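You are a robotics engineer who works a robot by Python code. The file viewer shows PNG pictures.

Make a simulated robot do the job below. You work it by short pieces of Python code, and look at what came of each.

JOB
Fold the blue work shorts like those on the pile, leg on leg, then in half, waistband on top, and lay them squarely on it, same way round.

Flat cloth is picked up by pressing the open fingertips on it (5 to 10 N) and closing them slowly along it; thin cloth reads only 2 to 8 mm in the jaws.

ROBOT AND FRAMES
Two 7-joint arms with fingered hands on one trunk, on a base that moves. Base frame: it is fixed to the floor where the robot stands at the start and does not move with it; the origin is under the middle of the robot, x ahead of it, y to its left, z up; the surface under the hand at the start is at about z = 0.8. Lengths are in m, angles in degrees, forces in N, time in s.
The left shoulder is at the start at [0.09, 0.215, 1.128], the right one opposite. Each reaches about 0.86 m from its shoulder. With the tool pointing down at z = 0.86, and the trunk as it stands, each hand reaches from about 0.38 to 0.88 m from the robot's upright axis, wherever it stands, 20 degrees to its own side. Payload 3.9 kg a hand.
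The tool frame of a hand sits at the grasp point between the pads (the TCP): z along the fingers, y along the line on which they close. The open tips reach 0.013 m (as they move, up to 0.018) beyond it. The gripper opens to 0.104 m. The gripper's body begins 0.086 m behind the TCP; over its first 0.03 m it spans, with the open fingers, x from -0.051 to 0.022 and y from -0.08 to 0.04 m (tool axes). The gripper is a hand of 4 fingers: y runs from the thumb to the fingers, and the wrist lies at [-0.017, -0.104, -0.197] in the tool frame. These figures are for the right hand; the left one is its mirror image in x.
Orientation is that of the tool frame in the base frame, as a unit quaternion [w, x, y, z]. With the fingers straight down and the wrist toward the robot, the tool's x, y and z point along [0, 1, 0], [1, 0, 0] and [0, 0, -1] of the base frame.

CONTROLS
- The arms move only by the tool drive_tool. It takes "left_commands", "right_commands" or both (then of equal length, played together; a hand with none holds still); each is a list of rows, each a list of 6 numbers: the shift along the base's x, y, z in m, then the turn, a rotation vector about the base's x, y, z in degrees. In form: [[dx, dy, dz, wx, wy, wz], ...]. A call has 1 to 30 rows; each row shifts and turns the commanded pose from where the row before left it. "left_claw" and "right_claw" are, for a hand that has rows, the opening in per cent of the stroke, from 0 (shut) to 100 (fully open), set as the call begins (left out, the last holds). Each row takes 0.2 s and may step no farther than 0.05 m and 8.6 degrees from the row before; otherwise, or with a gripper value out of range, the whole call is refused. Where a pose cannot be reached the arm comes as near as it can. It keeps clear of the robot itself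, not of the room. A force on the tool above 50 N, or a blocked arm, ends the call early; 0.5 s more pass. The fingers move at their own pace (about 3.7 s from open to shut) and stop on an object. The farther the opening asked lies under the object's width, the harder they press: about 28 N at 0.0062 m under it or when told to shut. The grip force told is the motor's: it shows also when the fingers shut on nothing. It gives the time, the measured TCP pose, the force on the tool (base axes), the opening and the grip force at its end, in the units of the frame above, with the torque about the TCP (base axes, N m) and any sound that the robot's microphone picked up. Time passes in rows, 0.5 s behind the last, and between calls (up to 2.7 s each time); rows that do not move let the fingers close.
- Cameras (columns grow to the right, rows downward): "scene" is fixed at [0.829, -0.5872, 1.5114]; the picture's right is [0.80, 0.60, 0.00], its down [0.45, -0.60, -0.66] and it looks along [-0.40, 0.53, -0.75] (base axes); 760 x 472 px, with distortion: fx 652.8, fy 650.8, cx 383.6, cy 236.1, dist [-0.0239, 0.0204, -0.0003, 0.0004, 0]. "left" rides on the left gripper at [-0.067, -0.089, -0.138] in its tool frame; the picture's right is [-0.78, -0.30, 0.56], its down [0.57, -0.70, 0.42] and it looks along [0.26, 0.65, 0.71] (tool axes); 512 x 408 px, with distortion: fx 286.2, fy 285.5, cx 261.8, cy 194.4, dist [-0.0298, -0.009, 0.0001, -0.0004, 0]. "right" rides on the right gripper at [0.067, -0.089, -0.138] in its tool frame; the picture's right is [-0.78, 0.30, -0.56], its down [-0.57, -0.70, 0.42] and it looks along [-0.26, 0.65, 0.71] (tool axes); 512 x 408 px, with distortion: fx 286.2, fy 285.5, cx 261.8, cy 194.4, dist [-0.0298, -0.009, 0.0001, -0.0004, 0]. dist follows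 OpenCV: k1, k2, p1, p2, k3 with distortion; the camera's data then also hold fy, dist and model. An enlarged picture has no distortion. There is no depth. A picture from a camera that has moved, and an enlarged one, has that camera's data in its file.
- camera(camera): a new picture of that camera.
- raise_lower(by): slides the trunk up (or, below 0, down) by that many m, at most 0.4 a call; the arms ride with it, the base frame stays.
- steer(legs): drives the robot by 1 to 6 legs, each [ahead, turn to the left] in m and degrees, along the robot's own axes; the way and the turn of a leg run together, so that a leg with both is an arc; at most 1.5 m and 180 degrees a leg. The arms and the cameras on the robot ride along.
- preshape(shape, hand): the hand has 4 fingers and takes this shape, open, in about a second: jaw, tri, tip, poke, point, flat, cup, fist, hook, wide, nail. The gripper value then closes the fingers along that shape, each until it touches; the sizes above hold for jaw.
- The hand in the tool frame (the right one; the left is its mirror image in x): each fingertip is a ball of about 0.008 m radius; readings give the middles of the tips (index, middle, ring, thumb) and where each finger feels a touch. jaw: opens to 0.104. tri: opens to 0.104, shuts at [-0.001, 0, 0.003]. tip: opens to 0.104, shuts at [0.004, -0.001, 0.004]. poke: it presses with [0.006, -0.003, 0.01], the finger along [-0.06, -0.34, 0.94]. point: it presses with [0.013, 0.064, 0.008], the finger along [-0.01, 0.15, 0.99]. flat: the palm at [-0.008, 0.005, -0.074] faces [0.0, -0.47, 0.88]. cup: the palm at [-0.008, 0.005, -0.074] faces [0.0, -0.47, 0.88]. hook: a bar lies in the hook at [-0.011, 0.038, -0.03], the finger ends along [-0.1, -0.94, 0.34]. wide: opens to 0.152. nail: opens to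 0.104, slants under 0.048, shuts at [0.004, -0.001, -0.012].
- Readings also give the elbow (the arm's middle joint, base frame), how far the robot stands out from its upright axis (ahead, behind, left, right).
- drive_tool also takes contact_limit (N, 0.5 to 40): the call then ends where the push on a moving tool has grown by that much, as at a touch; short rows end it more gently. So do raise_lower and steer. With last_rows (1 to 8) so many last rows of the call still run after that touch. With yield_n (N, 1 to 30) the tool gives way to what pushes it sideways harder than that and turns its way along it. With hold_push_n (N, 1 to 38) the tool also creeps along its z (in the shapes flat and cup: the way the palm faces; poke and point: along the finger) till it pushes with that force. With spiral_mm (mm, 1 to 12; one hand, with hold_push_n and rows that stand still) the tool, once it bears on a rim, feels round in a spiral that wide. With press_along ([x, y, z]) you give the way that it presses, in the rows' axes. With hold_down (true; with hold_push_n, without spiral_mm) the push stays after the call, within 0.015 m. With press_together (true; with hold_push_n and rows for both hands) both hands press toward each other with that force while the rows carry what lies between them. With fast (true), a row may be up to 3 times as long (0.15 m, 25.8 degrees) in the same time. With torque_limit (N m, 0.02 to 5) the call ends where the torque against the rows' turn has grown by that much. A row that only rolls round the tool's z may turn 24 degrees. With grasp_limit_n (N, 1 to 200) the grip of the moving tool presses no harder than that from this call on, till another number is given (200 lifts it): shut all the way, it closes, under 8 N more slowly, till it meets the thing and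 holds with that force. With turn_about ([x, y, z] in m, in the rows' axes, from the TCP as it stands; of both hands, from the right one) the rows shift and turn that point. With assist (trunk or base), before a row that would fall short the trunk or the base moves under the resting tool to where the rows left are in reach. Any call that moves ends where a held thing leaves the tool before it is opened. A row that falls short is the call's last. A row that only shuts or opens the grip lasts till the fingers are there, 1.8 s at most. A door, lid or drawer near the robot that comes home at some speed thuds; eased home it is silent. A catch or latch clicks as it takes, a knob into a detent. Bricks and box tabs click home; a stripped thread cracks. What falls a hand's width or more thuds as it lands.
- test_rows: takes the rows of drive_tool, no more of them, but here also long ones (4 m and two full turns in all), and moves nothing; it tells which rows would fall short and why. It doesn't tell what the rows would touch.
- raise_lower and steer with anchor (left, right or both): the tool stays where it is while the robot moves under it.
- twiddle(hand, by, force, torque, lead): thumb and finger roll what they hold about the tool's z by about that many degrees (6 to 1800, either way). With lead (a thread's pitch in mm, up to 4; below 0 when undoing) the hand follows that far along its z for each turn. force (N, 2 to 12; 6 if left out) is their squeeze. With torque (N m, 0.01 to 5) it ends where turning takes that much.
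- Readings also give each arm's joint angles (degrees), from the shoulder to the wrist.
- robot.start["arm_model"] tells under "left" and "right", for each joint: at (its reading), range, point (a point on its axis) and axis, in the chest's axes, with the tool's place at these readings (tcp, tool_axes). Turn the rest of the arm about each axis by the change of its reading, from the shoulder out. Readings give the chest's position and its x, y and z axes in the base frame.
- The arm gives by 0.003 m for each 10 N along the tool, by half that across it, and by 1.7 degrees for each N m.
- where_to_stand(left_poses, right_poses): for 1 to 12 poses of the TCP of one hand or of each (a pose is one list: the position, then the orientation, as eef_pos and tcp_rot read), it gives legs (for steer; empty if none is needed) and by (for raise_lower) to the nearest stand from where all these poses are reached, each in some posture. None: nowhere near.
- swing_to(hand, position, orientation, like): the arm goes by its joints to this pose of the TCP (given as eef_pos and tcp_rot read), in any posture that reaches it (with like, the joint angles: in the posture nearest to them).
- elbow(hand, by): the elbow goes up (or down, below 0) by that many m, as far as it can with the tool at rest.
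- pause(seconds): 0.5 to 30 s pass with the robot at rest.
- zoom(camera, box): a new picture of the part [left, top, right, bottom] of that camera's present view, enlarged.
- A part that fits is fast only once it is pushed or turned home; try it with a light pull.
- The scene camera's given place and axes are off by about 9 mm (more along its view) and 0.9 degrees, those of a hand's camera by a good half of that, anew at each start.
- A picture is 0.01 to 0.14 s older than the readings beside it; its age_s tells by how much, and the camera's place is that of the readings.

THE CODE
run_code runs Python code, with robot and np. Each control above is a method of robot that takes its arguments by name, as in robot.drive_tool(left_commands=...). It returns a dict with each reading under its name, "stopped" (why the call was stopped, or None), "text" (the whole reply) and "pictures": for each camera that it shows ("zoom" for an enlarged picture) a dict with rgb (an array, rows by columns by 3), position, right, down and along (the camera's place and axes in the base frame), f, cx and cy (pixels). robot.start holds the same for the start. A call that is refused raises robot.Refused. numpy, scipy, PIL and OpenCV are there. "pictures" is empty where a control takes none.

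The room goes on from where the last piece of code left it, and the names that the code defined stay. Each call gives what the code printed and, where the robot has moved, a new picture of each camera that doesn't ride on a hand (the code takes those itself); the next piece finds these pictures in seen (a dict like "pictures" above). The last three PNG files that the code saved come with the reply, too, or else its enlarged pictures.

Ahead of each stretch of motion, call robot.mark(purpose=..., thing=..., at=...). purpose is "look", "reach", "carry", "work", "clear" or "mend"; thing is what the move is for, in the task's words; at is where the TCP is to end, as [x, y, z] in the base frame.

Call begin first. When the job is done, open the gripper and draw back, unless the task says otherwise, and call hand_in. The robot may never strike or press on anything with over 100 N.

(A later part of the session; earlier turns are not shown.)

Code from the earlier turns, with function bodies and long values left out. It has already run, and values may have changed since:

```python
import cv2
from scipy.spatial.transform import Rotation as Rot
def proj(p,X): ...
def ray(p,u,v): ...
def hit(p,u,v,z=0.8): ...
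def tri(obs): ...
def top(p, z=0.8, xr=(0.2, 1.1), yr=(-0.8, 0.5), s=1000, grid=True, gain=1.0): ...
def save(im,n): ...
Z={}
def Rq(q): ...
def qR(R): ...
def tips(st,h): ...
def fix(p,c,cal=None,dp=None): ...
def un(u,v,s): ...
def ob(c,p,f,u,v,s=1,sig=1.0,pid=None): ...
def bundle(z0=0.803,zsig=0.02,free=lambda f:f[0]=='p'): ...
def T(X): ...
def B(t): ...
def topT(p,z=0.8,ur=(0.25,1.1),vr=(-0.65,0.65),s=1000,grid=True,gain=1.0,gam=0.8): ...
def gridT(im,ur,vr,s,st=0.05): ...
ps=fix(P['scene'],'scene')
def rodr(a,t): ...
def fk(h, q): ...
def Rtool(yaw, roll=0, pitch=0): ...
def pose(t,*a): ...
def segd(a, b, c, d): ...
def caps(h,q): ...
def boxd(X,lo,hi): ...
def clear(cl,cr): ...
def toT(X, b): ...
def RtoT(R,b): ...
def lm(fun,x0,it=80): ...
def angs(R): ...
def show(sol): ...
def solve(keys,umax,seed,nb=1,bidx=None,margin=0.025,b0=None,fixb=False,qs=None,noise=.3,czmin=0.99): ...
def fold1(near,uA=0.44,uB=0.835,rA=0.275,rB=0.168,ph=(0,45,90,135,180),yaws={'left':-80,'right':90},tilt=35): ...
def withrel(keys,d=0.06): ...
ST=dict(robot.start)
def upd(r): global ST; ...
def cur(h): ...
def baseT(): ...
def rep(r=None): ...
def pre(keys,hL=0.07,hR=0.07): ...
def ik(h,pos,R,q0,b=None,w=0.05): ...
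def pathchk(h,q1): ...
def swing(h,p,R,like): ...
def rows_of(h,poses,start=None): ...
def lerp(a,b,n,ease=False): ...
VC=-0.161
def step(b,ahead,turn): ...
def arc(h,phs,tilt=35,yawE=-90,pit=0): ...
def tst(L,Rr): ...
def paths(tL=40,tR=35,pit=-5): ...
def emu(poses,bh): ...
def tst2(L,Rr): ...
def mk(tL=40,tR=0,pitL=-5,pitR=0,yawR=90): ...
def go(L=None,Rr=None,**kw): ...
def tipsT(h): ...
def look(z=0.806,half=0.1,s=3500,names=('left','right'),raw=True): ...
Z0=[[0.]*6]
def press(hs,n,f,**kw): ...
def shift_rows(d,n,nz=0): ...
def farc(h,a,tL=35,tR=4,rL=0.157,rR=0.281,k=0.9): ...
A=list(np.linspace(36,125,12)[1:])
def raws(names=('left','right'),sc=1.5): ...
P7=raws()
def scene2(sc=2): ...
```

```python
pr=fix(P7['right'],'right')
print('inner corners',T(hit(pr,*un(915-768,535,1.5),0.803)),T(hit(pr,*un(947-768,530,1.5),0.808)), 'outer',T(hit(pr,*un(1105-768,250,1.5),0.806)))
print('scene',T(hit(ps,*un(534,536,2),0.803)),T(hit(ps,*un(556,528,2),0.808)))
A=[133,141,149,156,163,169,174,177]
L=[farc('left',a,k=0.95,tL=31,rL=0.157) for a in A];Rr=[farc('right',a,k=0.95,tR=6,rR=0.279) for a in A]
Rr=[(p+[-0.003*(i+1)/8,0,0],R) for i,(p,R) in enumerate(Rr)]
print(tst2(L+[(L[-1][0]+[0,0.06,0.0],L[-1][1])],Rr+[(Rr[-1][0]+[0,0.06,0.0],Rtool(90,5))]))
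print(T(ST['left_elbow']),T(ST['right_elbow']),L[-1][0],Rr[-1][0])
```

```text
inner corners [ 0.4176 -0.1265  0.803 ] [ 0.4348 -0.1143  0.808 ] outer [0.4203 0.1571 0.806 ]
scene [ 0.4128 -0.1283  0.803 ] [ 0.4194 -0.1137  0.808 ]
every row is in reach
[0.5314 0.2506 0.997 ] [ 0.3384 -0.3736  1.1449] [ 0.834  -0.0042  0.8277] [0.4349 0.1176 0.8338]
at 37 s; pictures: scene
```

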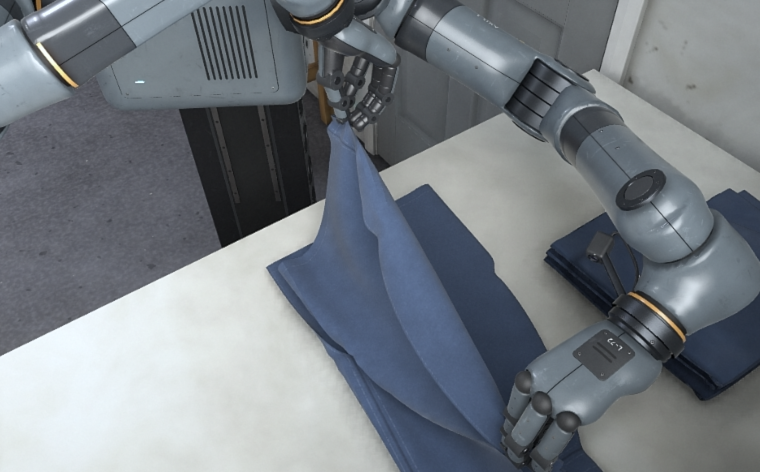

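```python
r=go(L,Rr); print(T(ST['left_elbow']))
P8=raws(); p8=scene2()
save(topT(fix(p8,'scene'),z=0.81,ur=(0.35,0.95),vr=(-0.25,0.25),s=1800),'t_scene.png')
```

```text
t 39.8 stopped: None
left [ 0.8334 -0.0041  0.8277] [-95.3 -30.8  -3.5] F [-1.1  0.4  0.2] w 0.0 g 28.1 [20.6, 53.3, 5.1, 70.2, 112.5, -78.9, -79.6]
right [0.4345 0.1171 0.8333] [89.9 -6.8 -0. ] F [ 1.2 -0.4  0.2] w 0.0 g 27.9 [95.5, -1.0, -84.3, 102.9, 86.5, -47.8, 0.5]
base [ 0.1061 -0.0291] -32.2 1.0989 clear 0.01
left_fingertips: [[-0.0071, 0.0041, 0.0053], [0.0116, 0.0055, 0.0057], [0.0286, 0.0009, 0.0016], [-0.0001, -0.0118, 0.0016]]
right_fingertips: [[0.0056, -0.0033, 0.0021], [-0.0108, 0.0055, 0.004], [-0.0291, 0.0008, 0.0003], [-0.0038, -0.0052, 0.0006]]
left joints allow a turn about the tool's z of: [100.0, -50.0]
right joints allow a turn about the tool's z of: [30.0, -30.0]
[0.5067 0.2518 0.9541]
at 40 s; pictures: scene, raw.png, scene2.png, t_scene.png
```

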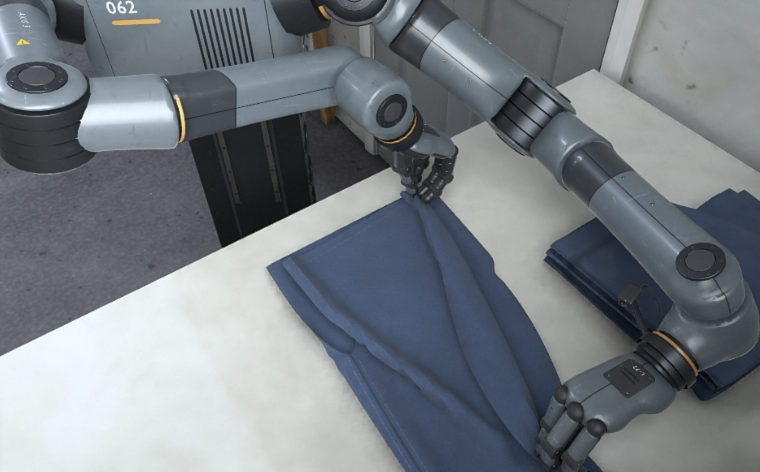

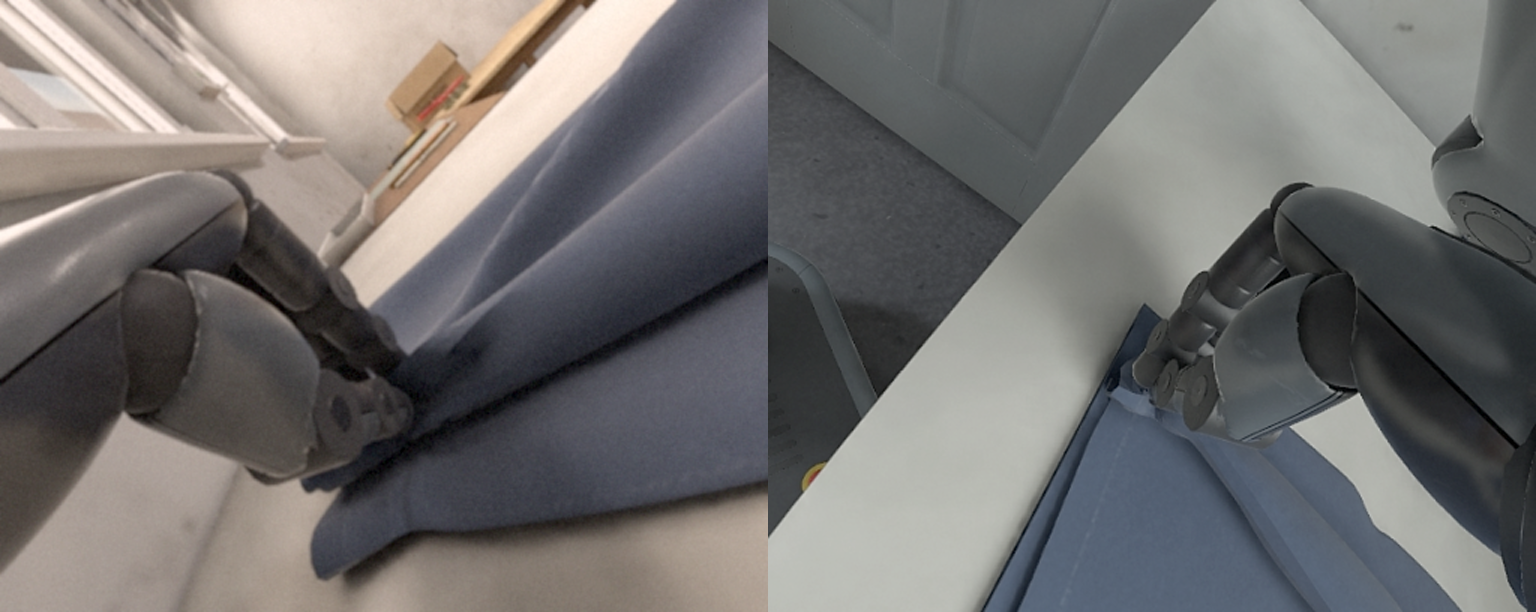

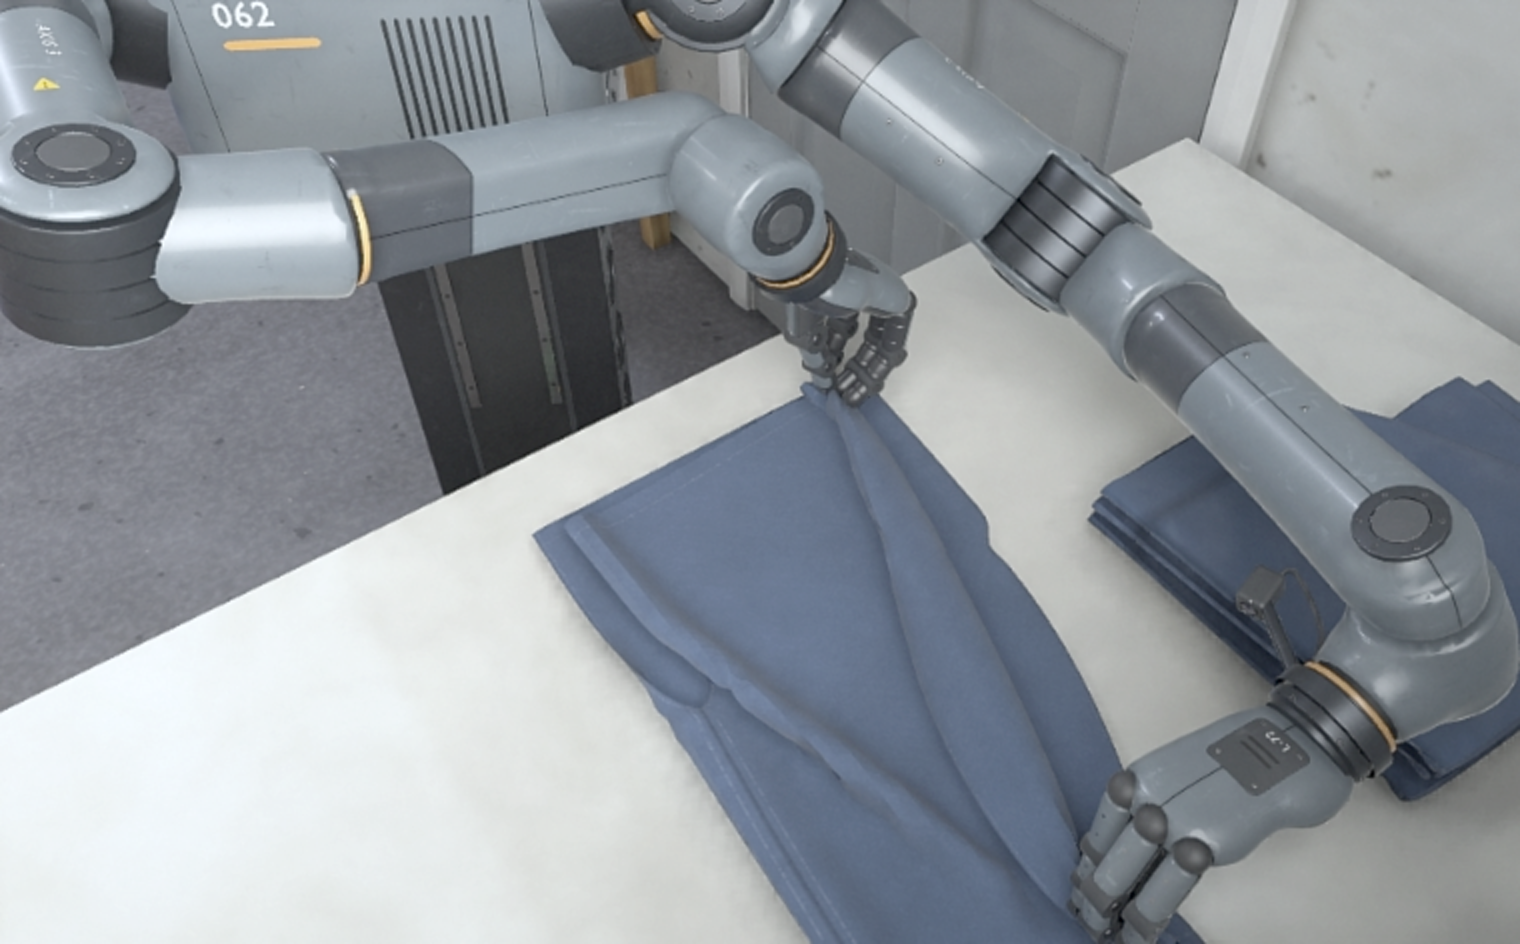

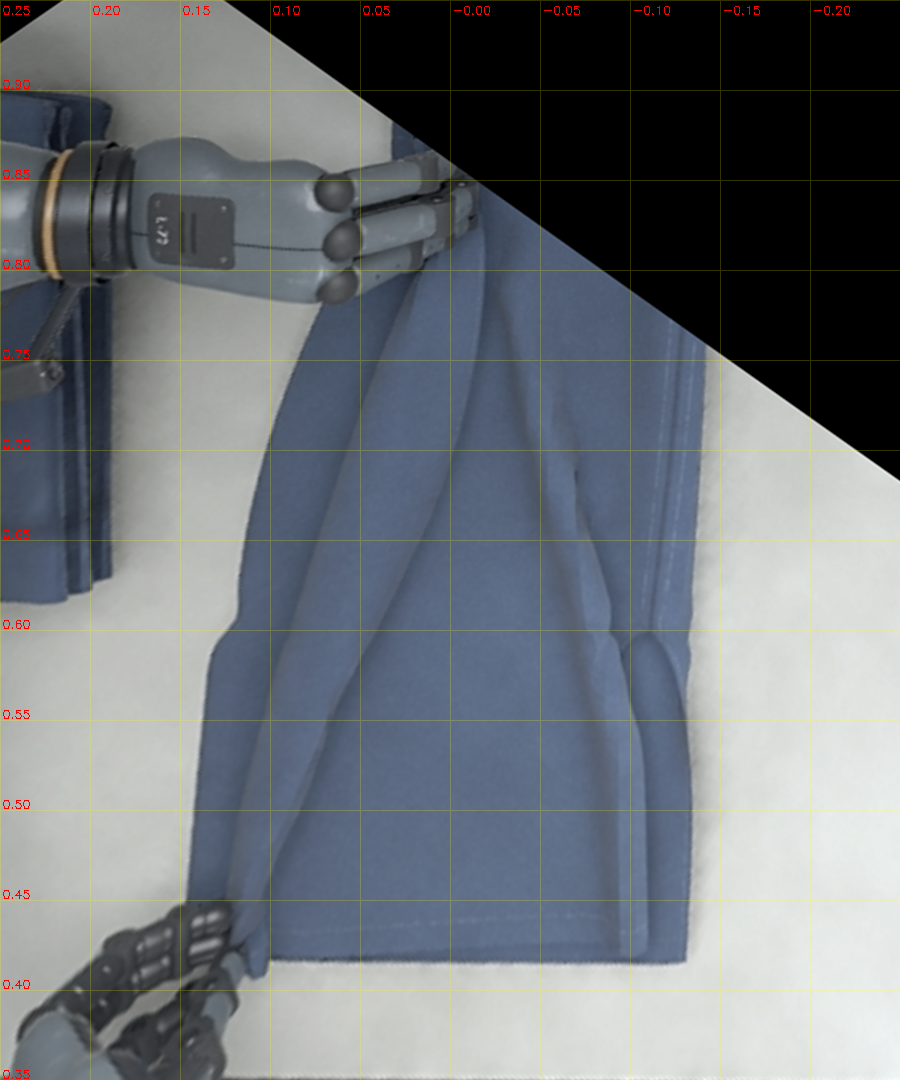

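```python
pl,Rl=cur('left'); prr,Rr0=cur('right')
dv=[0,0.002,0.006,0.013,0.023,0.035,0.047,0.057,0.063]
zz=[0.828,0.828,0.827,0.826,0.825,0.825,0.826,0.830,0.842]
rl=[-30,-28,-23,-16,-10,-6,-4,-4,-4]
L=[(np.array([0.834,pl[1]+d,z]),Rtool(-93,a,-3)) for d,z,a in zip(dv,zz,rl)]
zr=[0.829,0.826,0.825,0.825,0.825,0.825,0.825,0.828,0.838]
Rr=[(np.array([0.4345,prr[1]+d*0.9,z]),Rtool(90,-6+13*d/0.063)) for d,z in zip(dv,zr)]
print(tst2(L,Rr))
L2=[(p,Rtool(-93,min(a,-15),-3)) for (p,R),a in zip(L,rl)]
print(tst2(L2,Rr))
```

```text
every row is in reach
every row is in reach
at 40 s; pictures: scene
```

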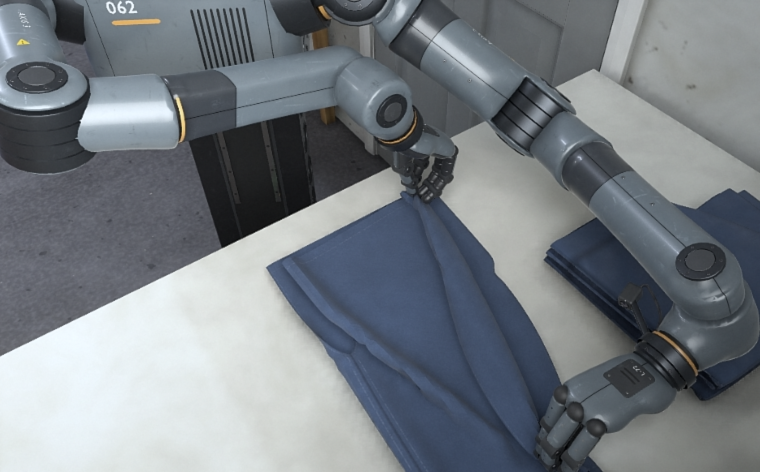

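```python
robot.mark(purpose='clear',thing='blue work shorts: let go of the side edge and sweep it outward',at=list(map(float,B(Rr[-1][0]))))
L=[(pl.copy(),Rl)]+L; Rr=[(prr+[0,0,-0.002],Rr0)]+Rr
r=go(L,Rr,left_claw=25,right_claw=25)
P9=raws(); p9=scene2()
save(topT(fix(p9,'scene'),z=0.81,ur=(0.35,0.95),vr=(-0.25,0.25),s=1800),'t_scene.png')
```

```text
t 42.3 stopped: None
left [0.8343 0.0589 0.8421] [-93.1  -4.2  -3.1] F [ 0.1 -0.1  0. ] w 0.0263 g 0.0 [20.6, 65.4, -3.6, 80.1, 99.4, -80.0, -63.0]
right [0.4339 0.174  0.8378] [90.3  7.2  0. ] F [-0.   0.1  0. ] w 0.0261 g 0.1 [95.8, -4.0, -87.8, 99.7, 86.3, -30.3, 0.0]
base [ 0.1061 -0.0291] -32.2 1.1037 clear 0.026
left_fingertips: [[-0.0082, 0.0208, 0.0032], [0.0113, 0.0214, 0.0042], [0.0306, 0.0208, 0.0013], [0.0003, -0.0218, 0.0029]]
right_fingertips: [[0.0093, 0.0201, 0.004], [-0.0112, 0.0207, 0.0037], [-0.0307, 0.0208, 0.0008], [-0.0005, -0.022, 0.003]]
left joints allow a turn about the tool's z of: [120.0, -210.0]
right joints allow a turn about the tool's z of: [0.0, -20.0]
at 42 s; pictures: scene, raw.png, scene2.png, t_scene.png
```

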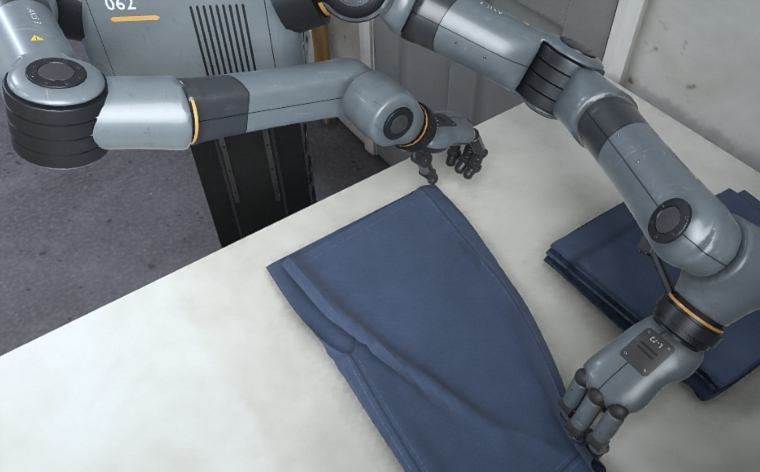

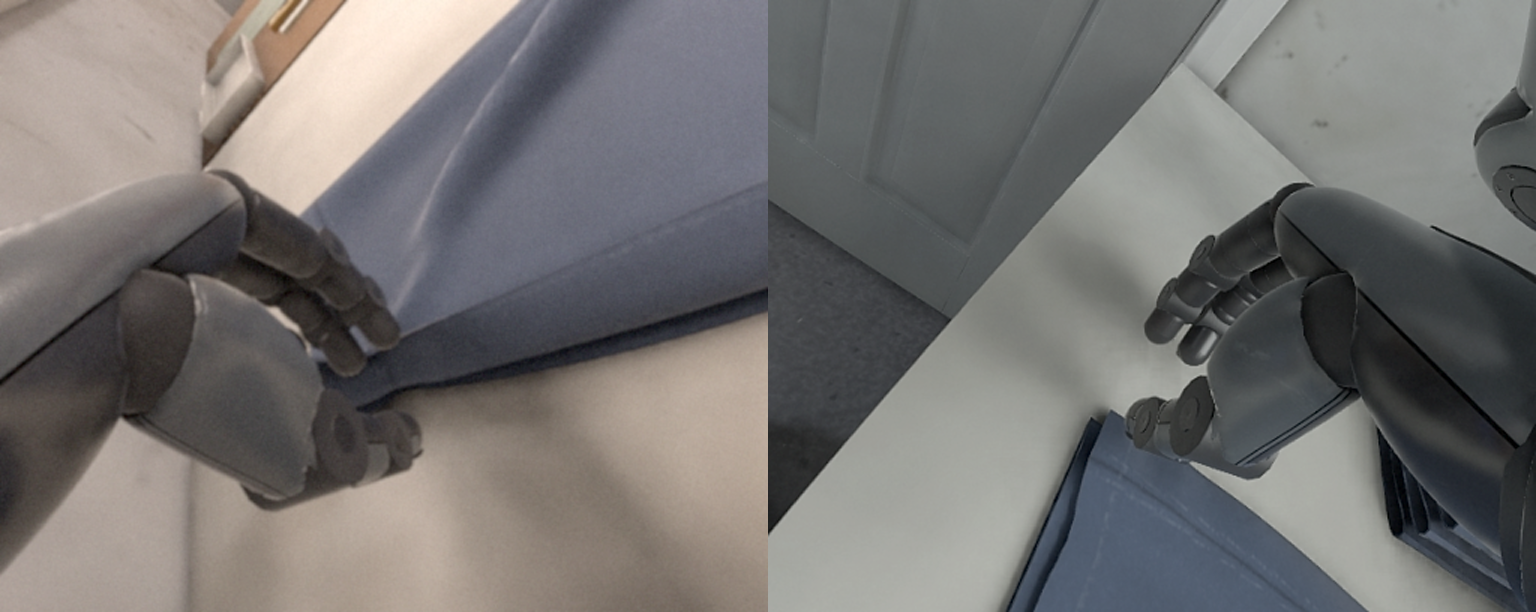

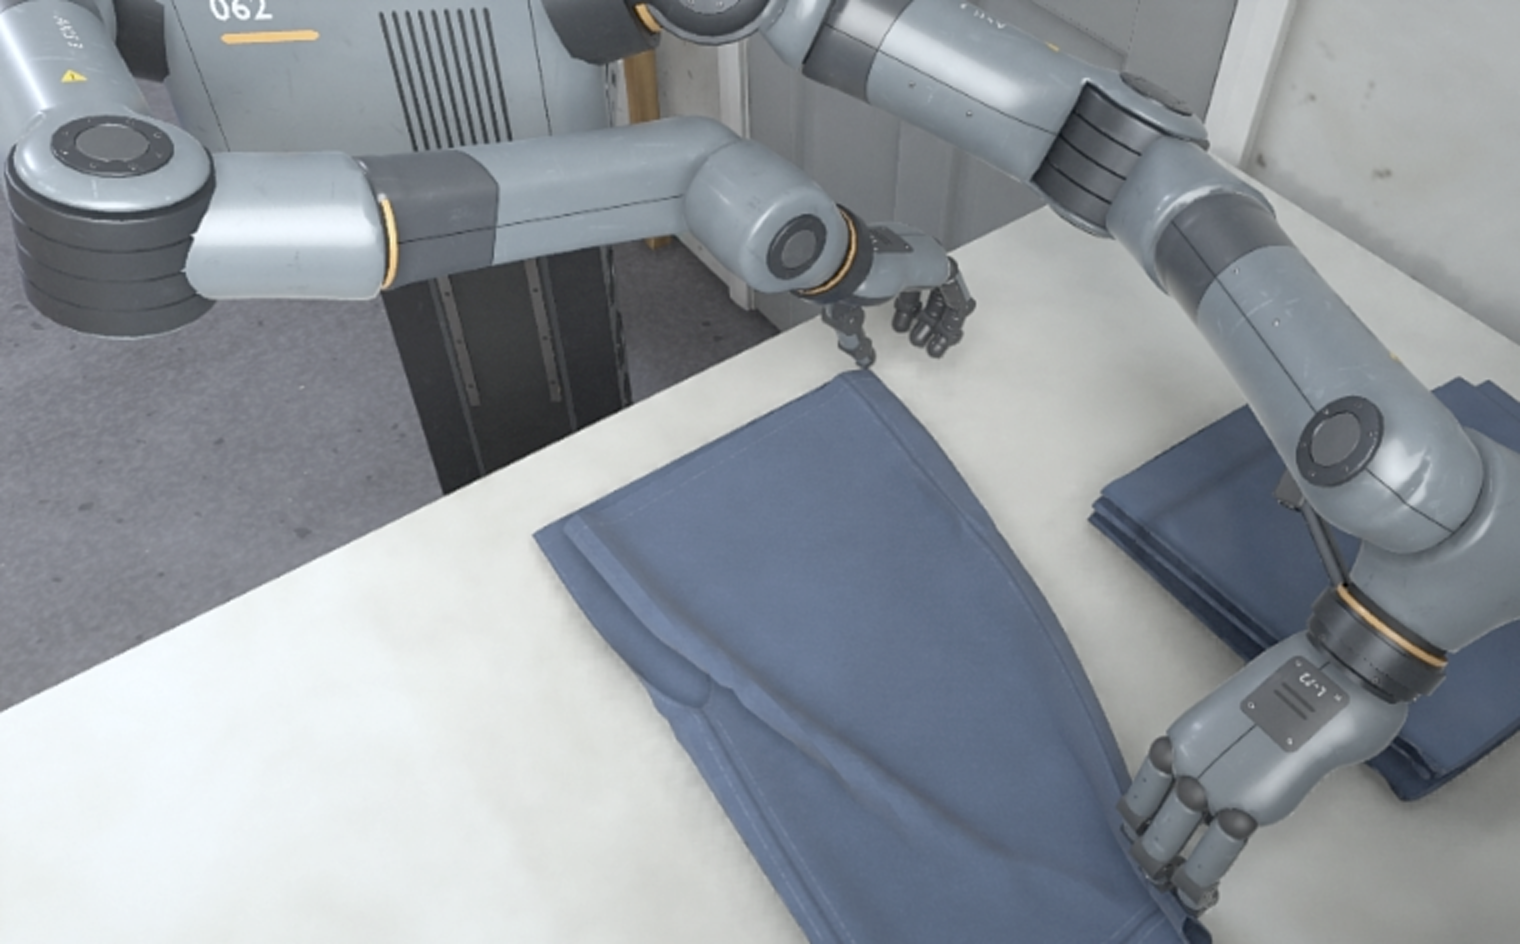

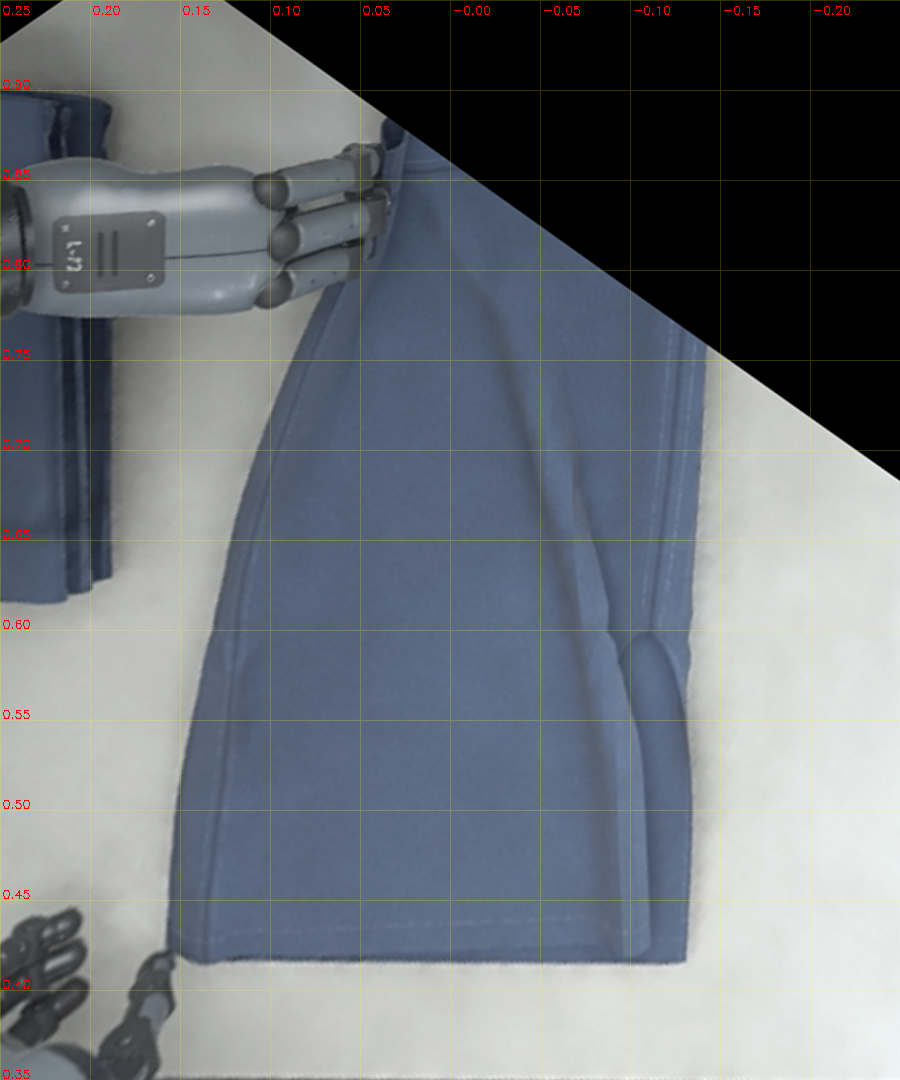

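```python
def zm(c,b,n,sc=1.6,g=0.6):
    p=robot.zoom(camera=c,box=b)['pictures']['zoom']; Z[n]=p
    im=np.clip((p['rgb']/255.)**g*255*1.1,0,255).astype(np.uint8)
    save(cv2.resize(im,None,fx=sc,fy=sc,interpolation=cv2.INTER_CUBIC),f'z{n}.png'); return p
zm('scene',[250,230,450,380],'a1'); zm('scene',[330,320,620,472],'a2'); zm('left',[170,0,450,260],'a3',2.2);
```

```text
at 42 s; pictures: za1.png, za2.png, za3.png
```

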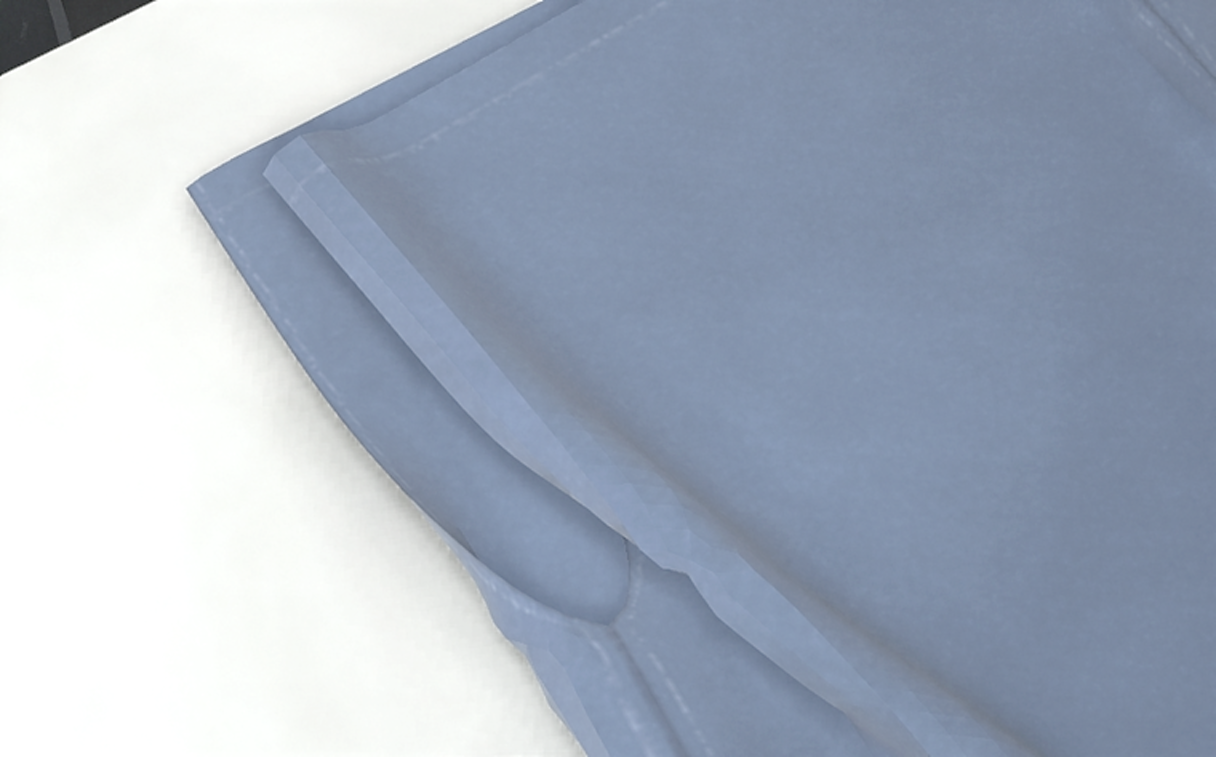

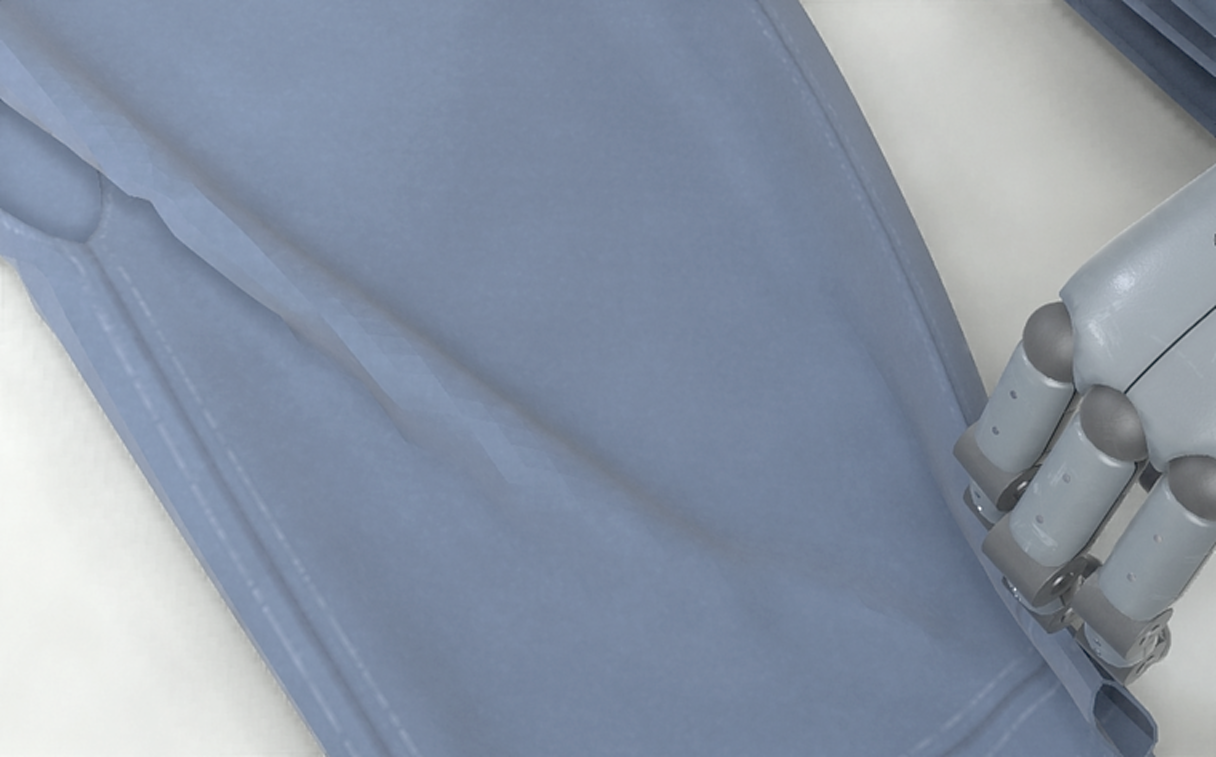

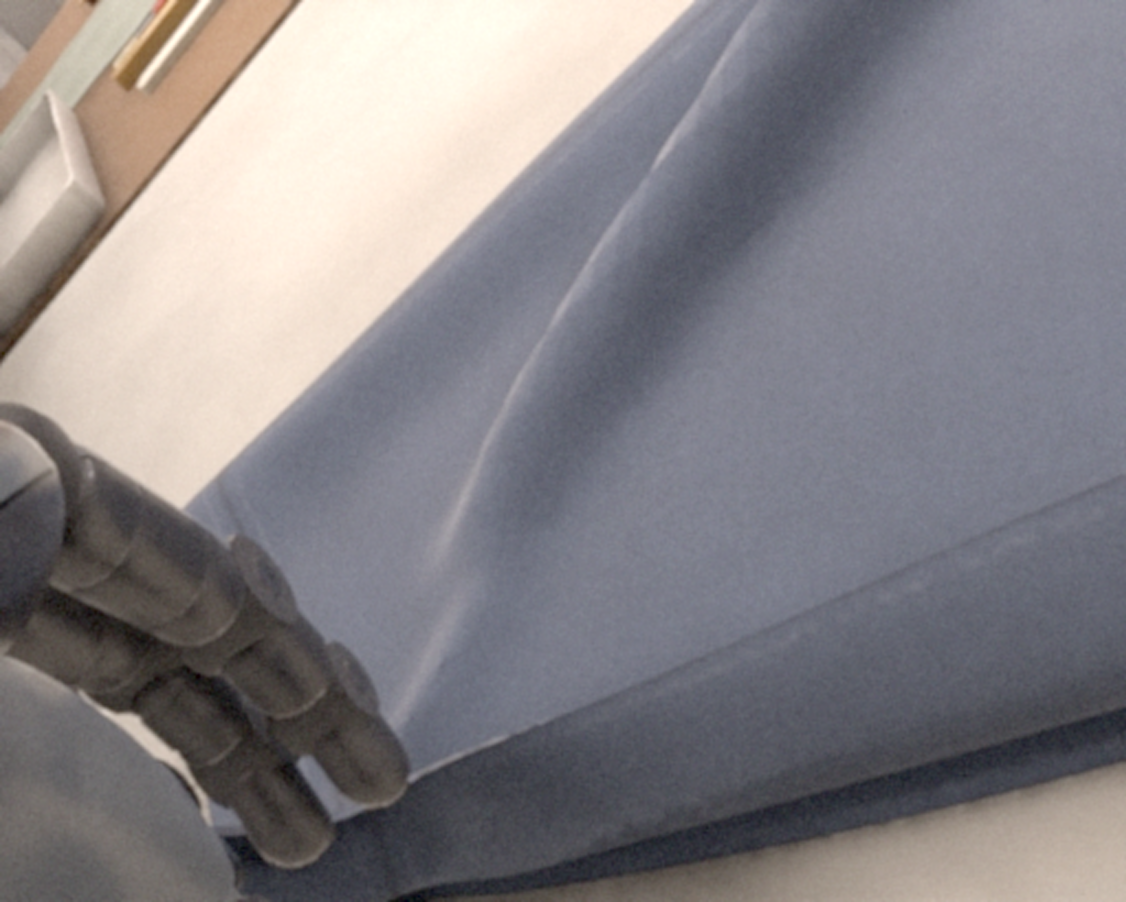

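```python
def f2(yw=20,rollo=0,tilt=25,sep=(-0.112,0.012),uE=0.425):
    L=[];Rr=[]
    for a in [0,45,90,120,150,180]:
        s_=a/180;c,sn=np.cos(np.radians(a)),np.sin(np.radians(a)); uc=(0.845+uE)/2; r_=(0.845-uE)/2
        u=uc+r_*c+(0.02 if a==0 else 0); z=0.812+0.012*s_+r_*sn
        L.append((np.array([u,sep[1],z]),Rtool(-yw,-rollo,-tilt*s_)));Rr.append((np.array([u,sep[0],z]),Rtool(yw,rollo,-tilt*s_)))
    L.append((L[-1][0]+[-0.06,0,0.01],Rtool(-yw,-rollo,0)));Rr.append((Rr[-1][0]+[-0.06,0,0.01],Rtool(yw,rollo,0)))
    return L,Rr
wL=[(np.array([0.81,0.07,0.92]),Rtool(-60)),(np.array([0.78,0.07,0.94]),Rtool(-35))]
wR=[(np.array([0.45,0.04,0.93]),Rtool(85)),(np.array([0.60,-0.17,0.95]),Rtool(45))]
print(tst2(wL,wR))
b=baseT()
for hd in [0,-8]:
  for back in [0,0.1,0.17]:
    for kw in [dict(yw=20),dict(yw=30)]:
        b1=b.copy(); b1[2]=np.radians(hd); b2=step(b1,-back,0); L,Rr=f2(**kw)
        print(hd,back,kw,tst2(wL+emu(wL[1:],b1)+emu(L[:3],b1)+emu(L[3:],b2),wR+emu(wR[1:],b1)+emu(Rr[:3],b1)+emu(Rr[3:],b2)))
```

```text
every row is in reach
0 0 {'yw': 20} left : row 8, 9, 10 (row 8: would meet the robot's body; short by 0.104 m and 4.0  | right : row 7, 8, 9, 10 (row 7: would meet the robot's body; short by 0.029 m and 1.0 
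0 0 {'yw': 30} left : row 7, 8, 9, 10 (row 7: would meet the robot's body; short by 0.006 m and 0.0  | right : row 7, 8, 9, 10 (row 7: would meet the robot's body; short by 0.034 m and 1.0 
0 0.1 {'yw': 20} left : row 10 (row 10: would meet the robot's body; short by 0.021 m and 9.0  | right : row 8, 9, 10 (row 8: would meet the robot's body; short by 0.018 m and 1.0 
0 0.1 {'yw': 30} left : row 10 (row 10: would meet the robot's body; short by 0.046 m and 19.0  | right : row 8, 9, 10 (row 8: would meet the robot's body; short by 0.027 m and 1.0 
0 0.17 {'yw': 20} every row is in reach
0 0.17 {'yw': 30} every row is in reach
-8 0 {'yw': 20} left : row 7, 8, 9, 10 (row 7: joint 4, 6 at its end (1 is at the shoulder); short by 0.06 | right : row 8, 9, 10 (row 8: would meet the robot's body; short by 0.106 m and 4.0 
-8 0 {'yw': 30} left : row 7, 8, 9, 10 (row 7: joint 4, 6 at its end (1 is at the shoulder); short by 0.05 | right : row 8, 9, 10 (row 8: would meet the robot's body; short by 0.11 m and 5.0 
-8 0.1 {'yw': 20} left : row 8, 9, 10 (row 8: would meet the robot's body; short by 0.006 m and 0.0  | right : row 10 (row 10: would meet the robot's body; short by 0.034 m and 14.0 
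-8 0.1 {'yw': 30} left : row 8, 9, 10 (row 8: would meet the robot's body; short by 0.022 m and 1.0  | right : row 10 (row 10: would meet the robot's body; short by 0.041 m and 17.0 
-8 0.17 {'yw': 20} every row is in reach
-8 0.17 {'yw': 30} every row is in reach
at 42 s; pictures: scene
```

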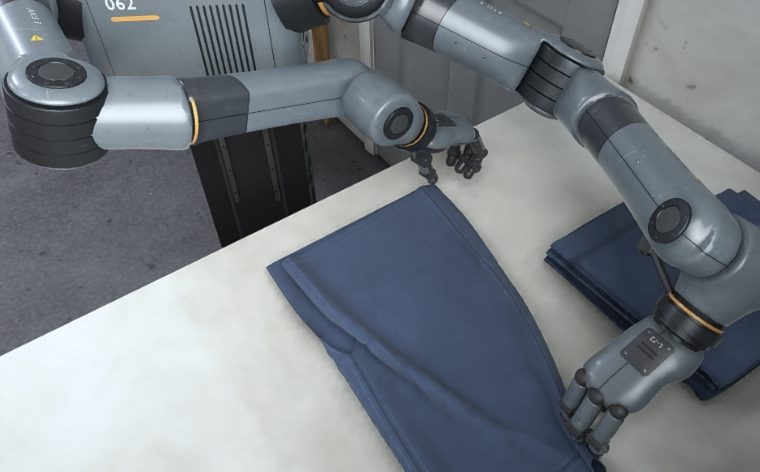

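```python
from scipy.interpolate import PchipInterpolator
def spline(h,wps,n):
    pts=[cur(h)]+wps; R0=pts[0][1]
    X=np.array([np.r_[p,(R*R0.inv()).as_rotvec()] for p,R in pts])
    d=np.r_[0,np.cumsum(np.linalg.norm(np.diff(X[:,:3],axis=0),axis=1)+0.25*np.linalg.norm(np.diff(X[:,3:],axis=0),axis=1))]
    f=PchipInterpolator(d/d[-1],X); s_=np.arange(1,n+1)/n; s_=0.55*s_+0.45*(3*s_**2-2*s_**3)
    return [(x[:3],Rot.from_rotvec(x[3:])*R0) for x in f(s_)]
L=spline('left',[(np.array([0.825,0.065,0.89]),Rtool(-80)),(np.array([0.79,0.06,0.94]),Rtool(-35))],14)
Rr=spline('right',[(np.array([0.44,0.12,0.88]),Rtool(88,4)),(np.array([0.48,-0.02,0.93]),Rtool(78)),(np.array([0.62,-0.16,0.95]),Rtool(45))],14)
print(tst2(L,Rr))
robot.mark(purpose='reach',thing='blue work shorts, waistband',at=list(map(float,B(Rr[-1][0]))))
r=go(L,Rr,left_claw=45,right_claw=45)
r=robot.steer(legs=[[0,30]],anchor='both'); rep(r); print([l for l in r['text'].split('\n') if 'cut' in l or 'bump' in l])
P10=raws()
save(np.hstack([topT(fix(P10[c],c),z=0.81,ur=(0.65,0.95),vr=(-0.2,0.1),s=2400) for c in ['left','right']]),'tops.png')
```

```text
every row is in reach
t 46.2 stopped: None
left [0.7895 0.0603 0.9392] [-35.1   0.1   0.1] F [0.2 0.1 0. ] w 0.0463 g 0.0 [-7.4, 84.2, 13.7, 117.3, 74.1, -64.0, 23.1]
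right [ 0.6204 -0.1602  0.9503] [44.5  0.1 -0.1] F [-0.3  0.1  0. ] w 0.0454 g 0.1 [100.2, 38.0, -84.1, 103.2, 97.4, -43.1, 9.8]
base [ 0.1061 -0.0291] -32.2 1.0976 clear 0.174
left_fingertips: [[-0.0108, 0.0308, 0.0039], [0.0105, 0.0323, 0.0048], [0.0321, 0.0314, 0.0009], [0.0, -0.0321, 0.0023]]
right_fingertips: [[0.0098, 0.03, 0.0036], [-0.0122, 0.0307, 0.0038], [-0.0315, 0.0309, 0.0013], [-0.0007, -0.0325, 0.003]]
left joints allow a turn about the tool's z of: [190.0, -150.0]
right joints allow a turn about the tool's z of: [140.0, -90.0]
t 51.3 stopped: None
left [0.7892 0.0614 0.9392] [-34.6   0.3   0.4] F [0.2 0.2 0.1] w 0.0463 g 0.0 [57.9, 46.1, -40.4, 94.5, 62.2, -73.1, 17.2]
right [ 0.6207 -0.1586  0.9499] [45.2 -0.1 -0.2] F [-0.1 -0.  -0.1] w 0.0454 g 0.1 [95.1, 85.8, -90.7, 132.4, 87.1, -41.3, 23.9]
base [ 0.1091 -0.0287] -1.9 1.0971 clear 0.172
[]
at 51 s; pictures: scene, raw.png, tops.png
```

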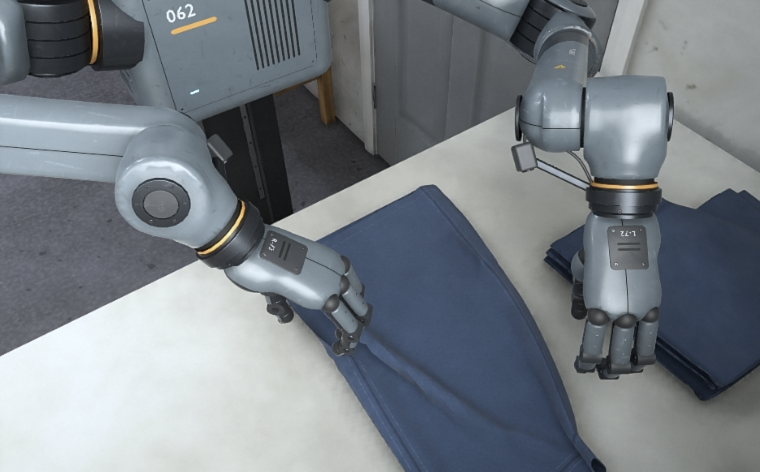

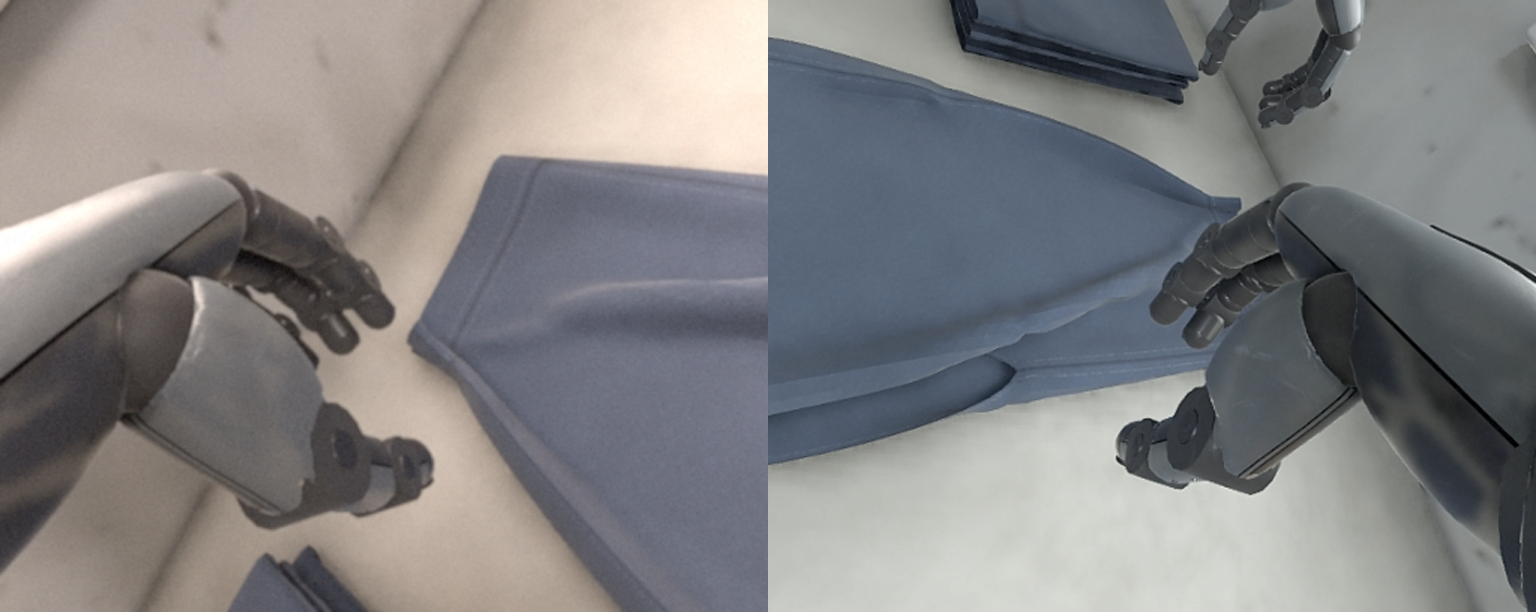

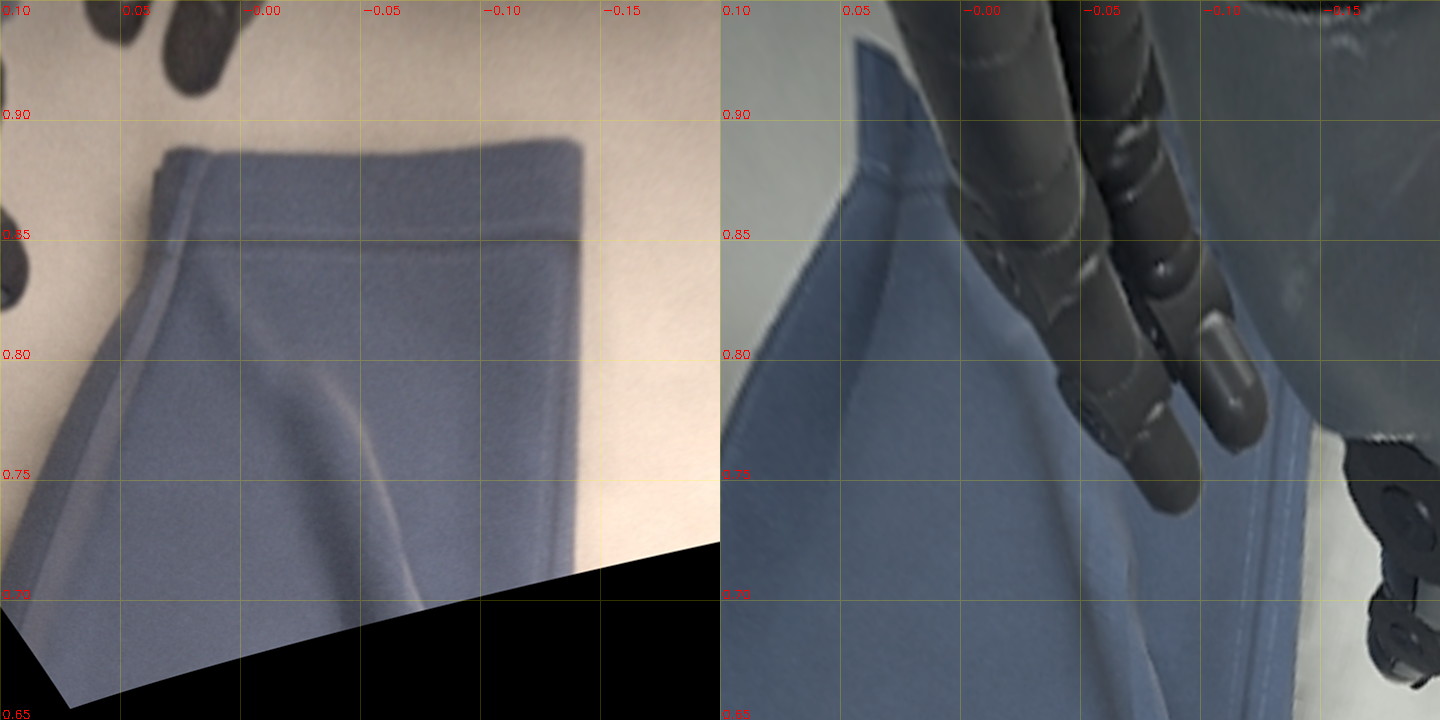

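```python
gL=(np.array([0.864,0.001,0.858]),Rtool(-20)); gR=(np.array([0.864,-0.109,0.858]),Rtool(20))
L=spline('left',[(np.array([0.85,0.015,0.90]),Rtool(-23)),gL],10); Rr=spline('right',[(np.array([0.82,-0.118,0.915]),Rtool(25)),gR],10)
print(tst2(L+[(gL[0]-[0,0,0.048],gL[1])],Rr+[(gR[0]-[0,0,0.048],gR[1])]))
```

```text
every row is in reach
at 51 s; pictures: scene
```

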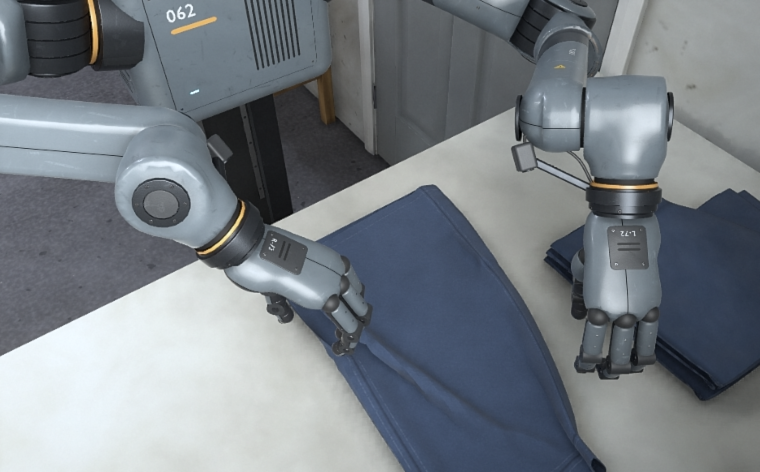

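```python
gL=(np.array([0.865,0.000,0.858]),Rtool(-24)); gR=(np.array([0.865,-0.108,0.858]),Rtool(24))
L=spline('left',[(np.array([0.85,0.015,0.90]),Rtool(-26)),gL],10); Rr=spline('right',[(np.array([0.82,-0.118,0.915]),Rtool(28)),gR],10)
robot.mark(purpose='reach',thing='blue work shorts, waistband',at=list(map(float,B([0.865,-0.108,0.812]))))
r=go(L,Rr,left_claw=55,right_claw=55)
P11=look(z=0.81)
```

```text
t 54.4 stopped: None
left [0.8655 0.0001 0.8581] [-24.2  -0.1  -0.1] F [-0.   0.1  0.1] w 0.0569 g 0.1 [64.6, 27.6, -50.3, 66.2, 50.2, -61.7, 23.9]
right [ 0.8653 -0.1083  0.8582] [23.8  0.2  0.1] F [-0.3 -0.2 -0.1] w 0.0551 g 0.0 [88.2, 37.2, -93.2, 67.1, 84.0, -39.4, 29.6]
base [ 0.1091 -0.0287] -2.0 1.0977 clear 0.009
left_fingertips: [[-0.0094, 0.0361, 0.004], [0.0107, 0.0354, 0.0036], [0.033, 0.0367, 0.0016], [0.0003, -0.0371, 0.0027]]
right_fingertips: [[0.0093, 0.0361, 0.0038], [-0.0113, 0.0372, 0.0036], [-0.0328, 0.0366, 0.0012], [0.0001, -0.0368, 0.0026]]
left joints allow a turn about the tool's z of: [40.0, -30.0]
right joints allow a turn about the tool's z of: [40.0, -30.0]
at 54 s; pictures: scene, tops.png, raw.png
```

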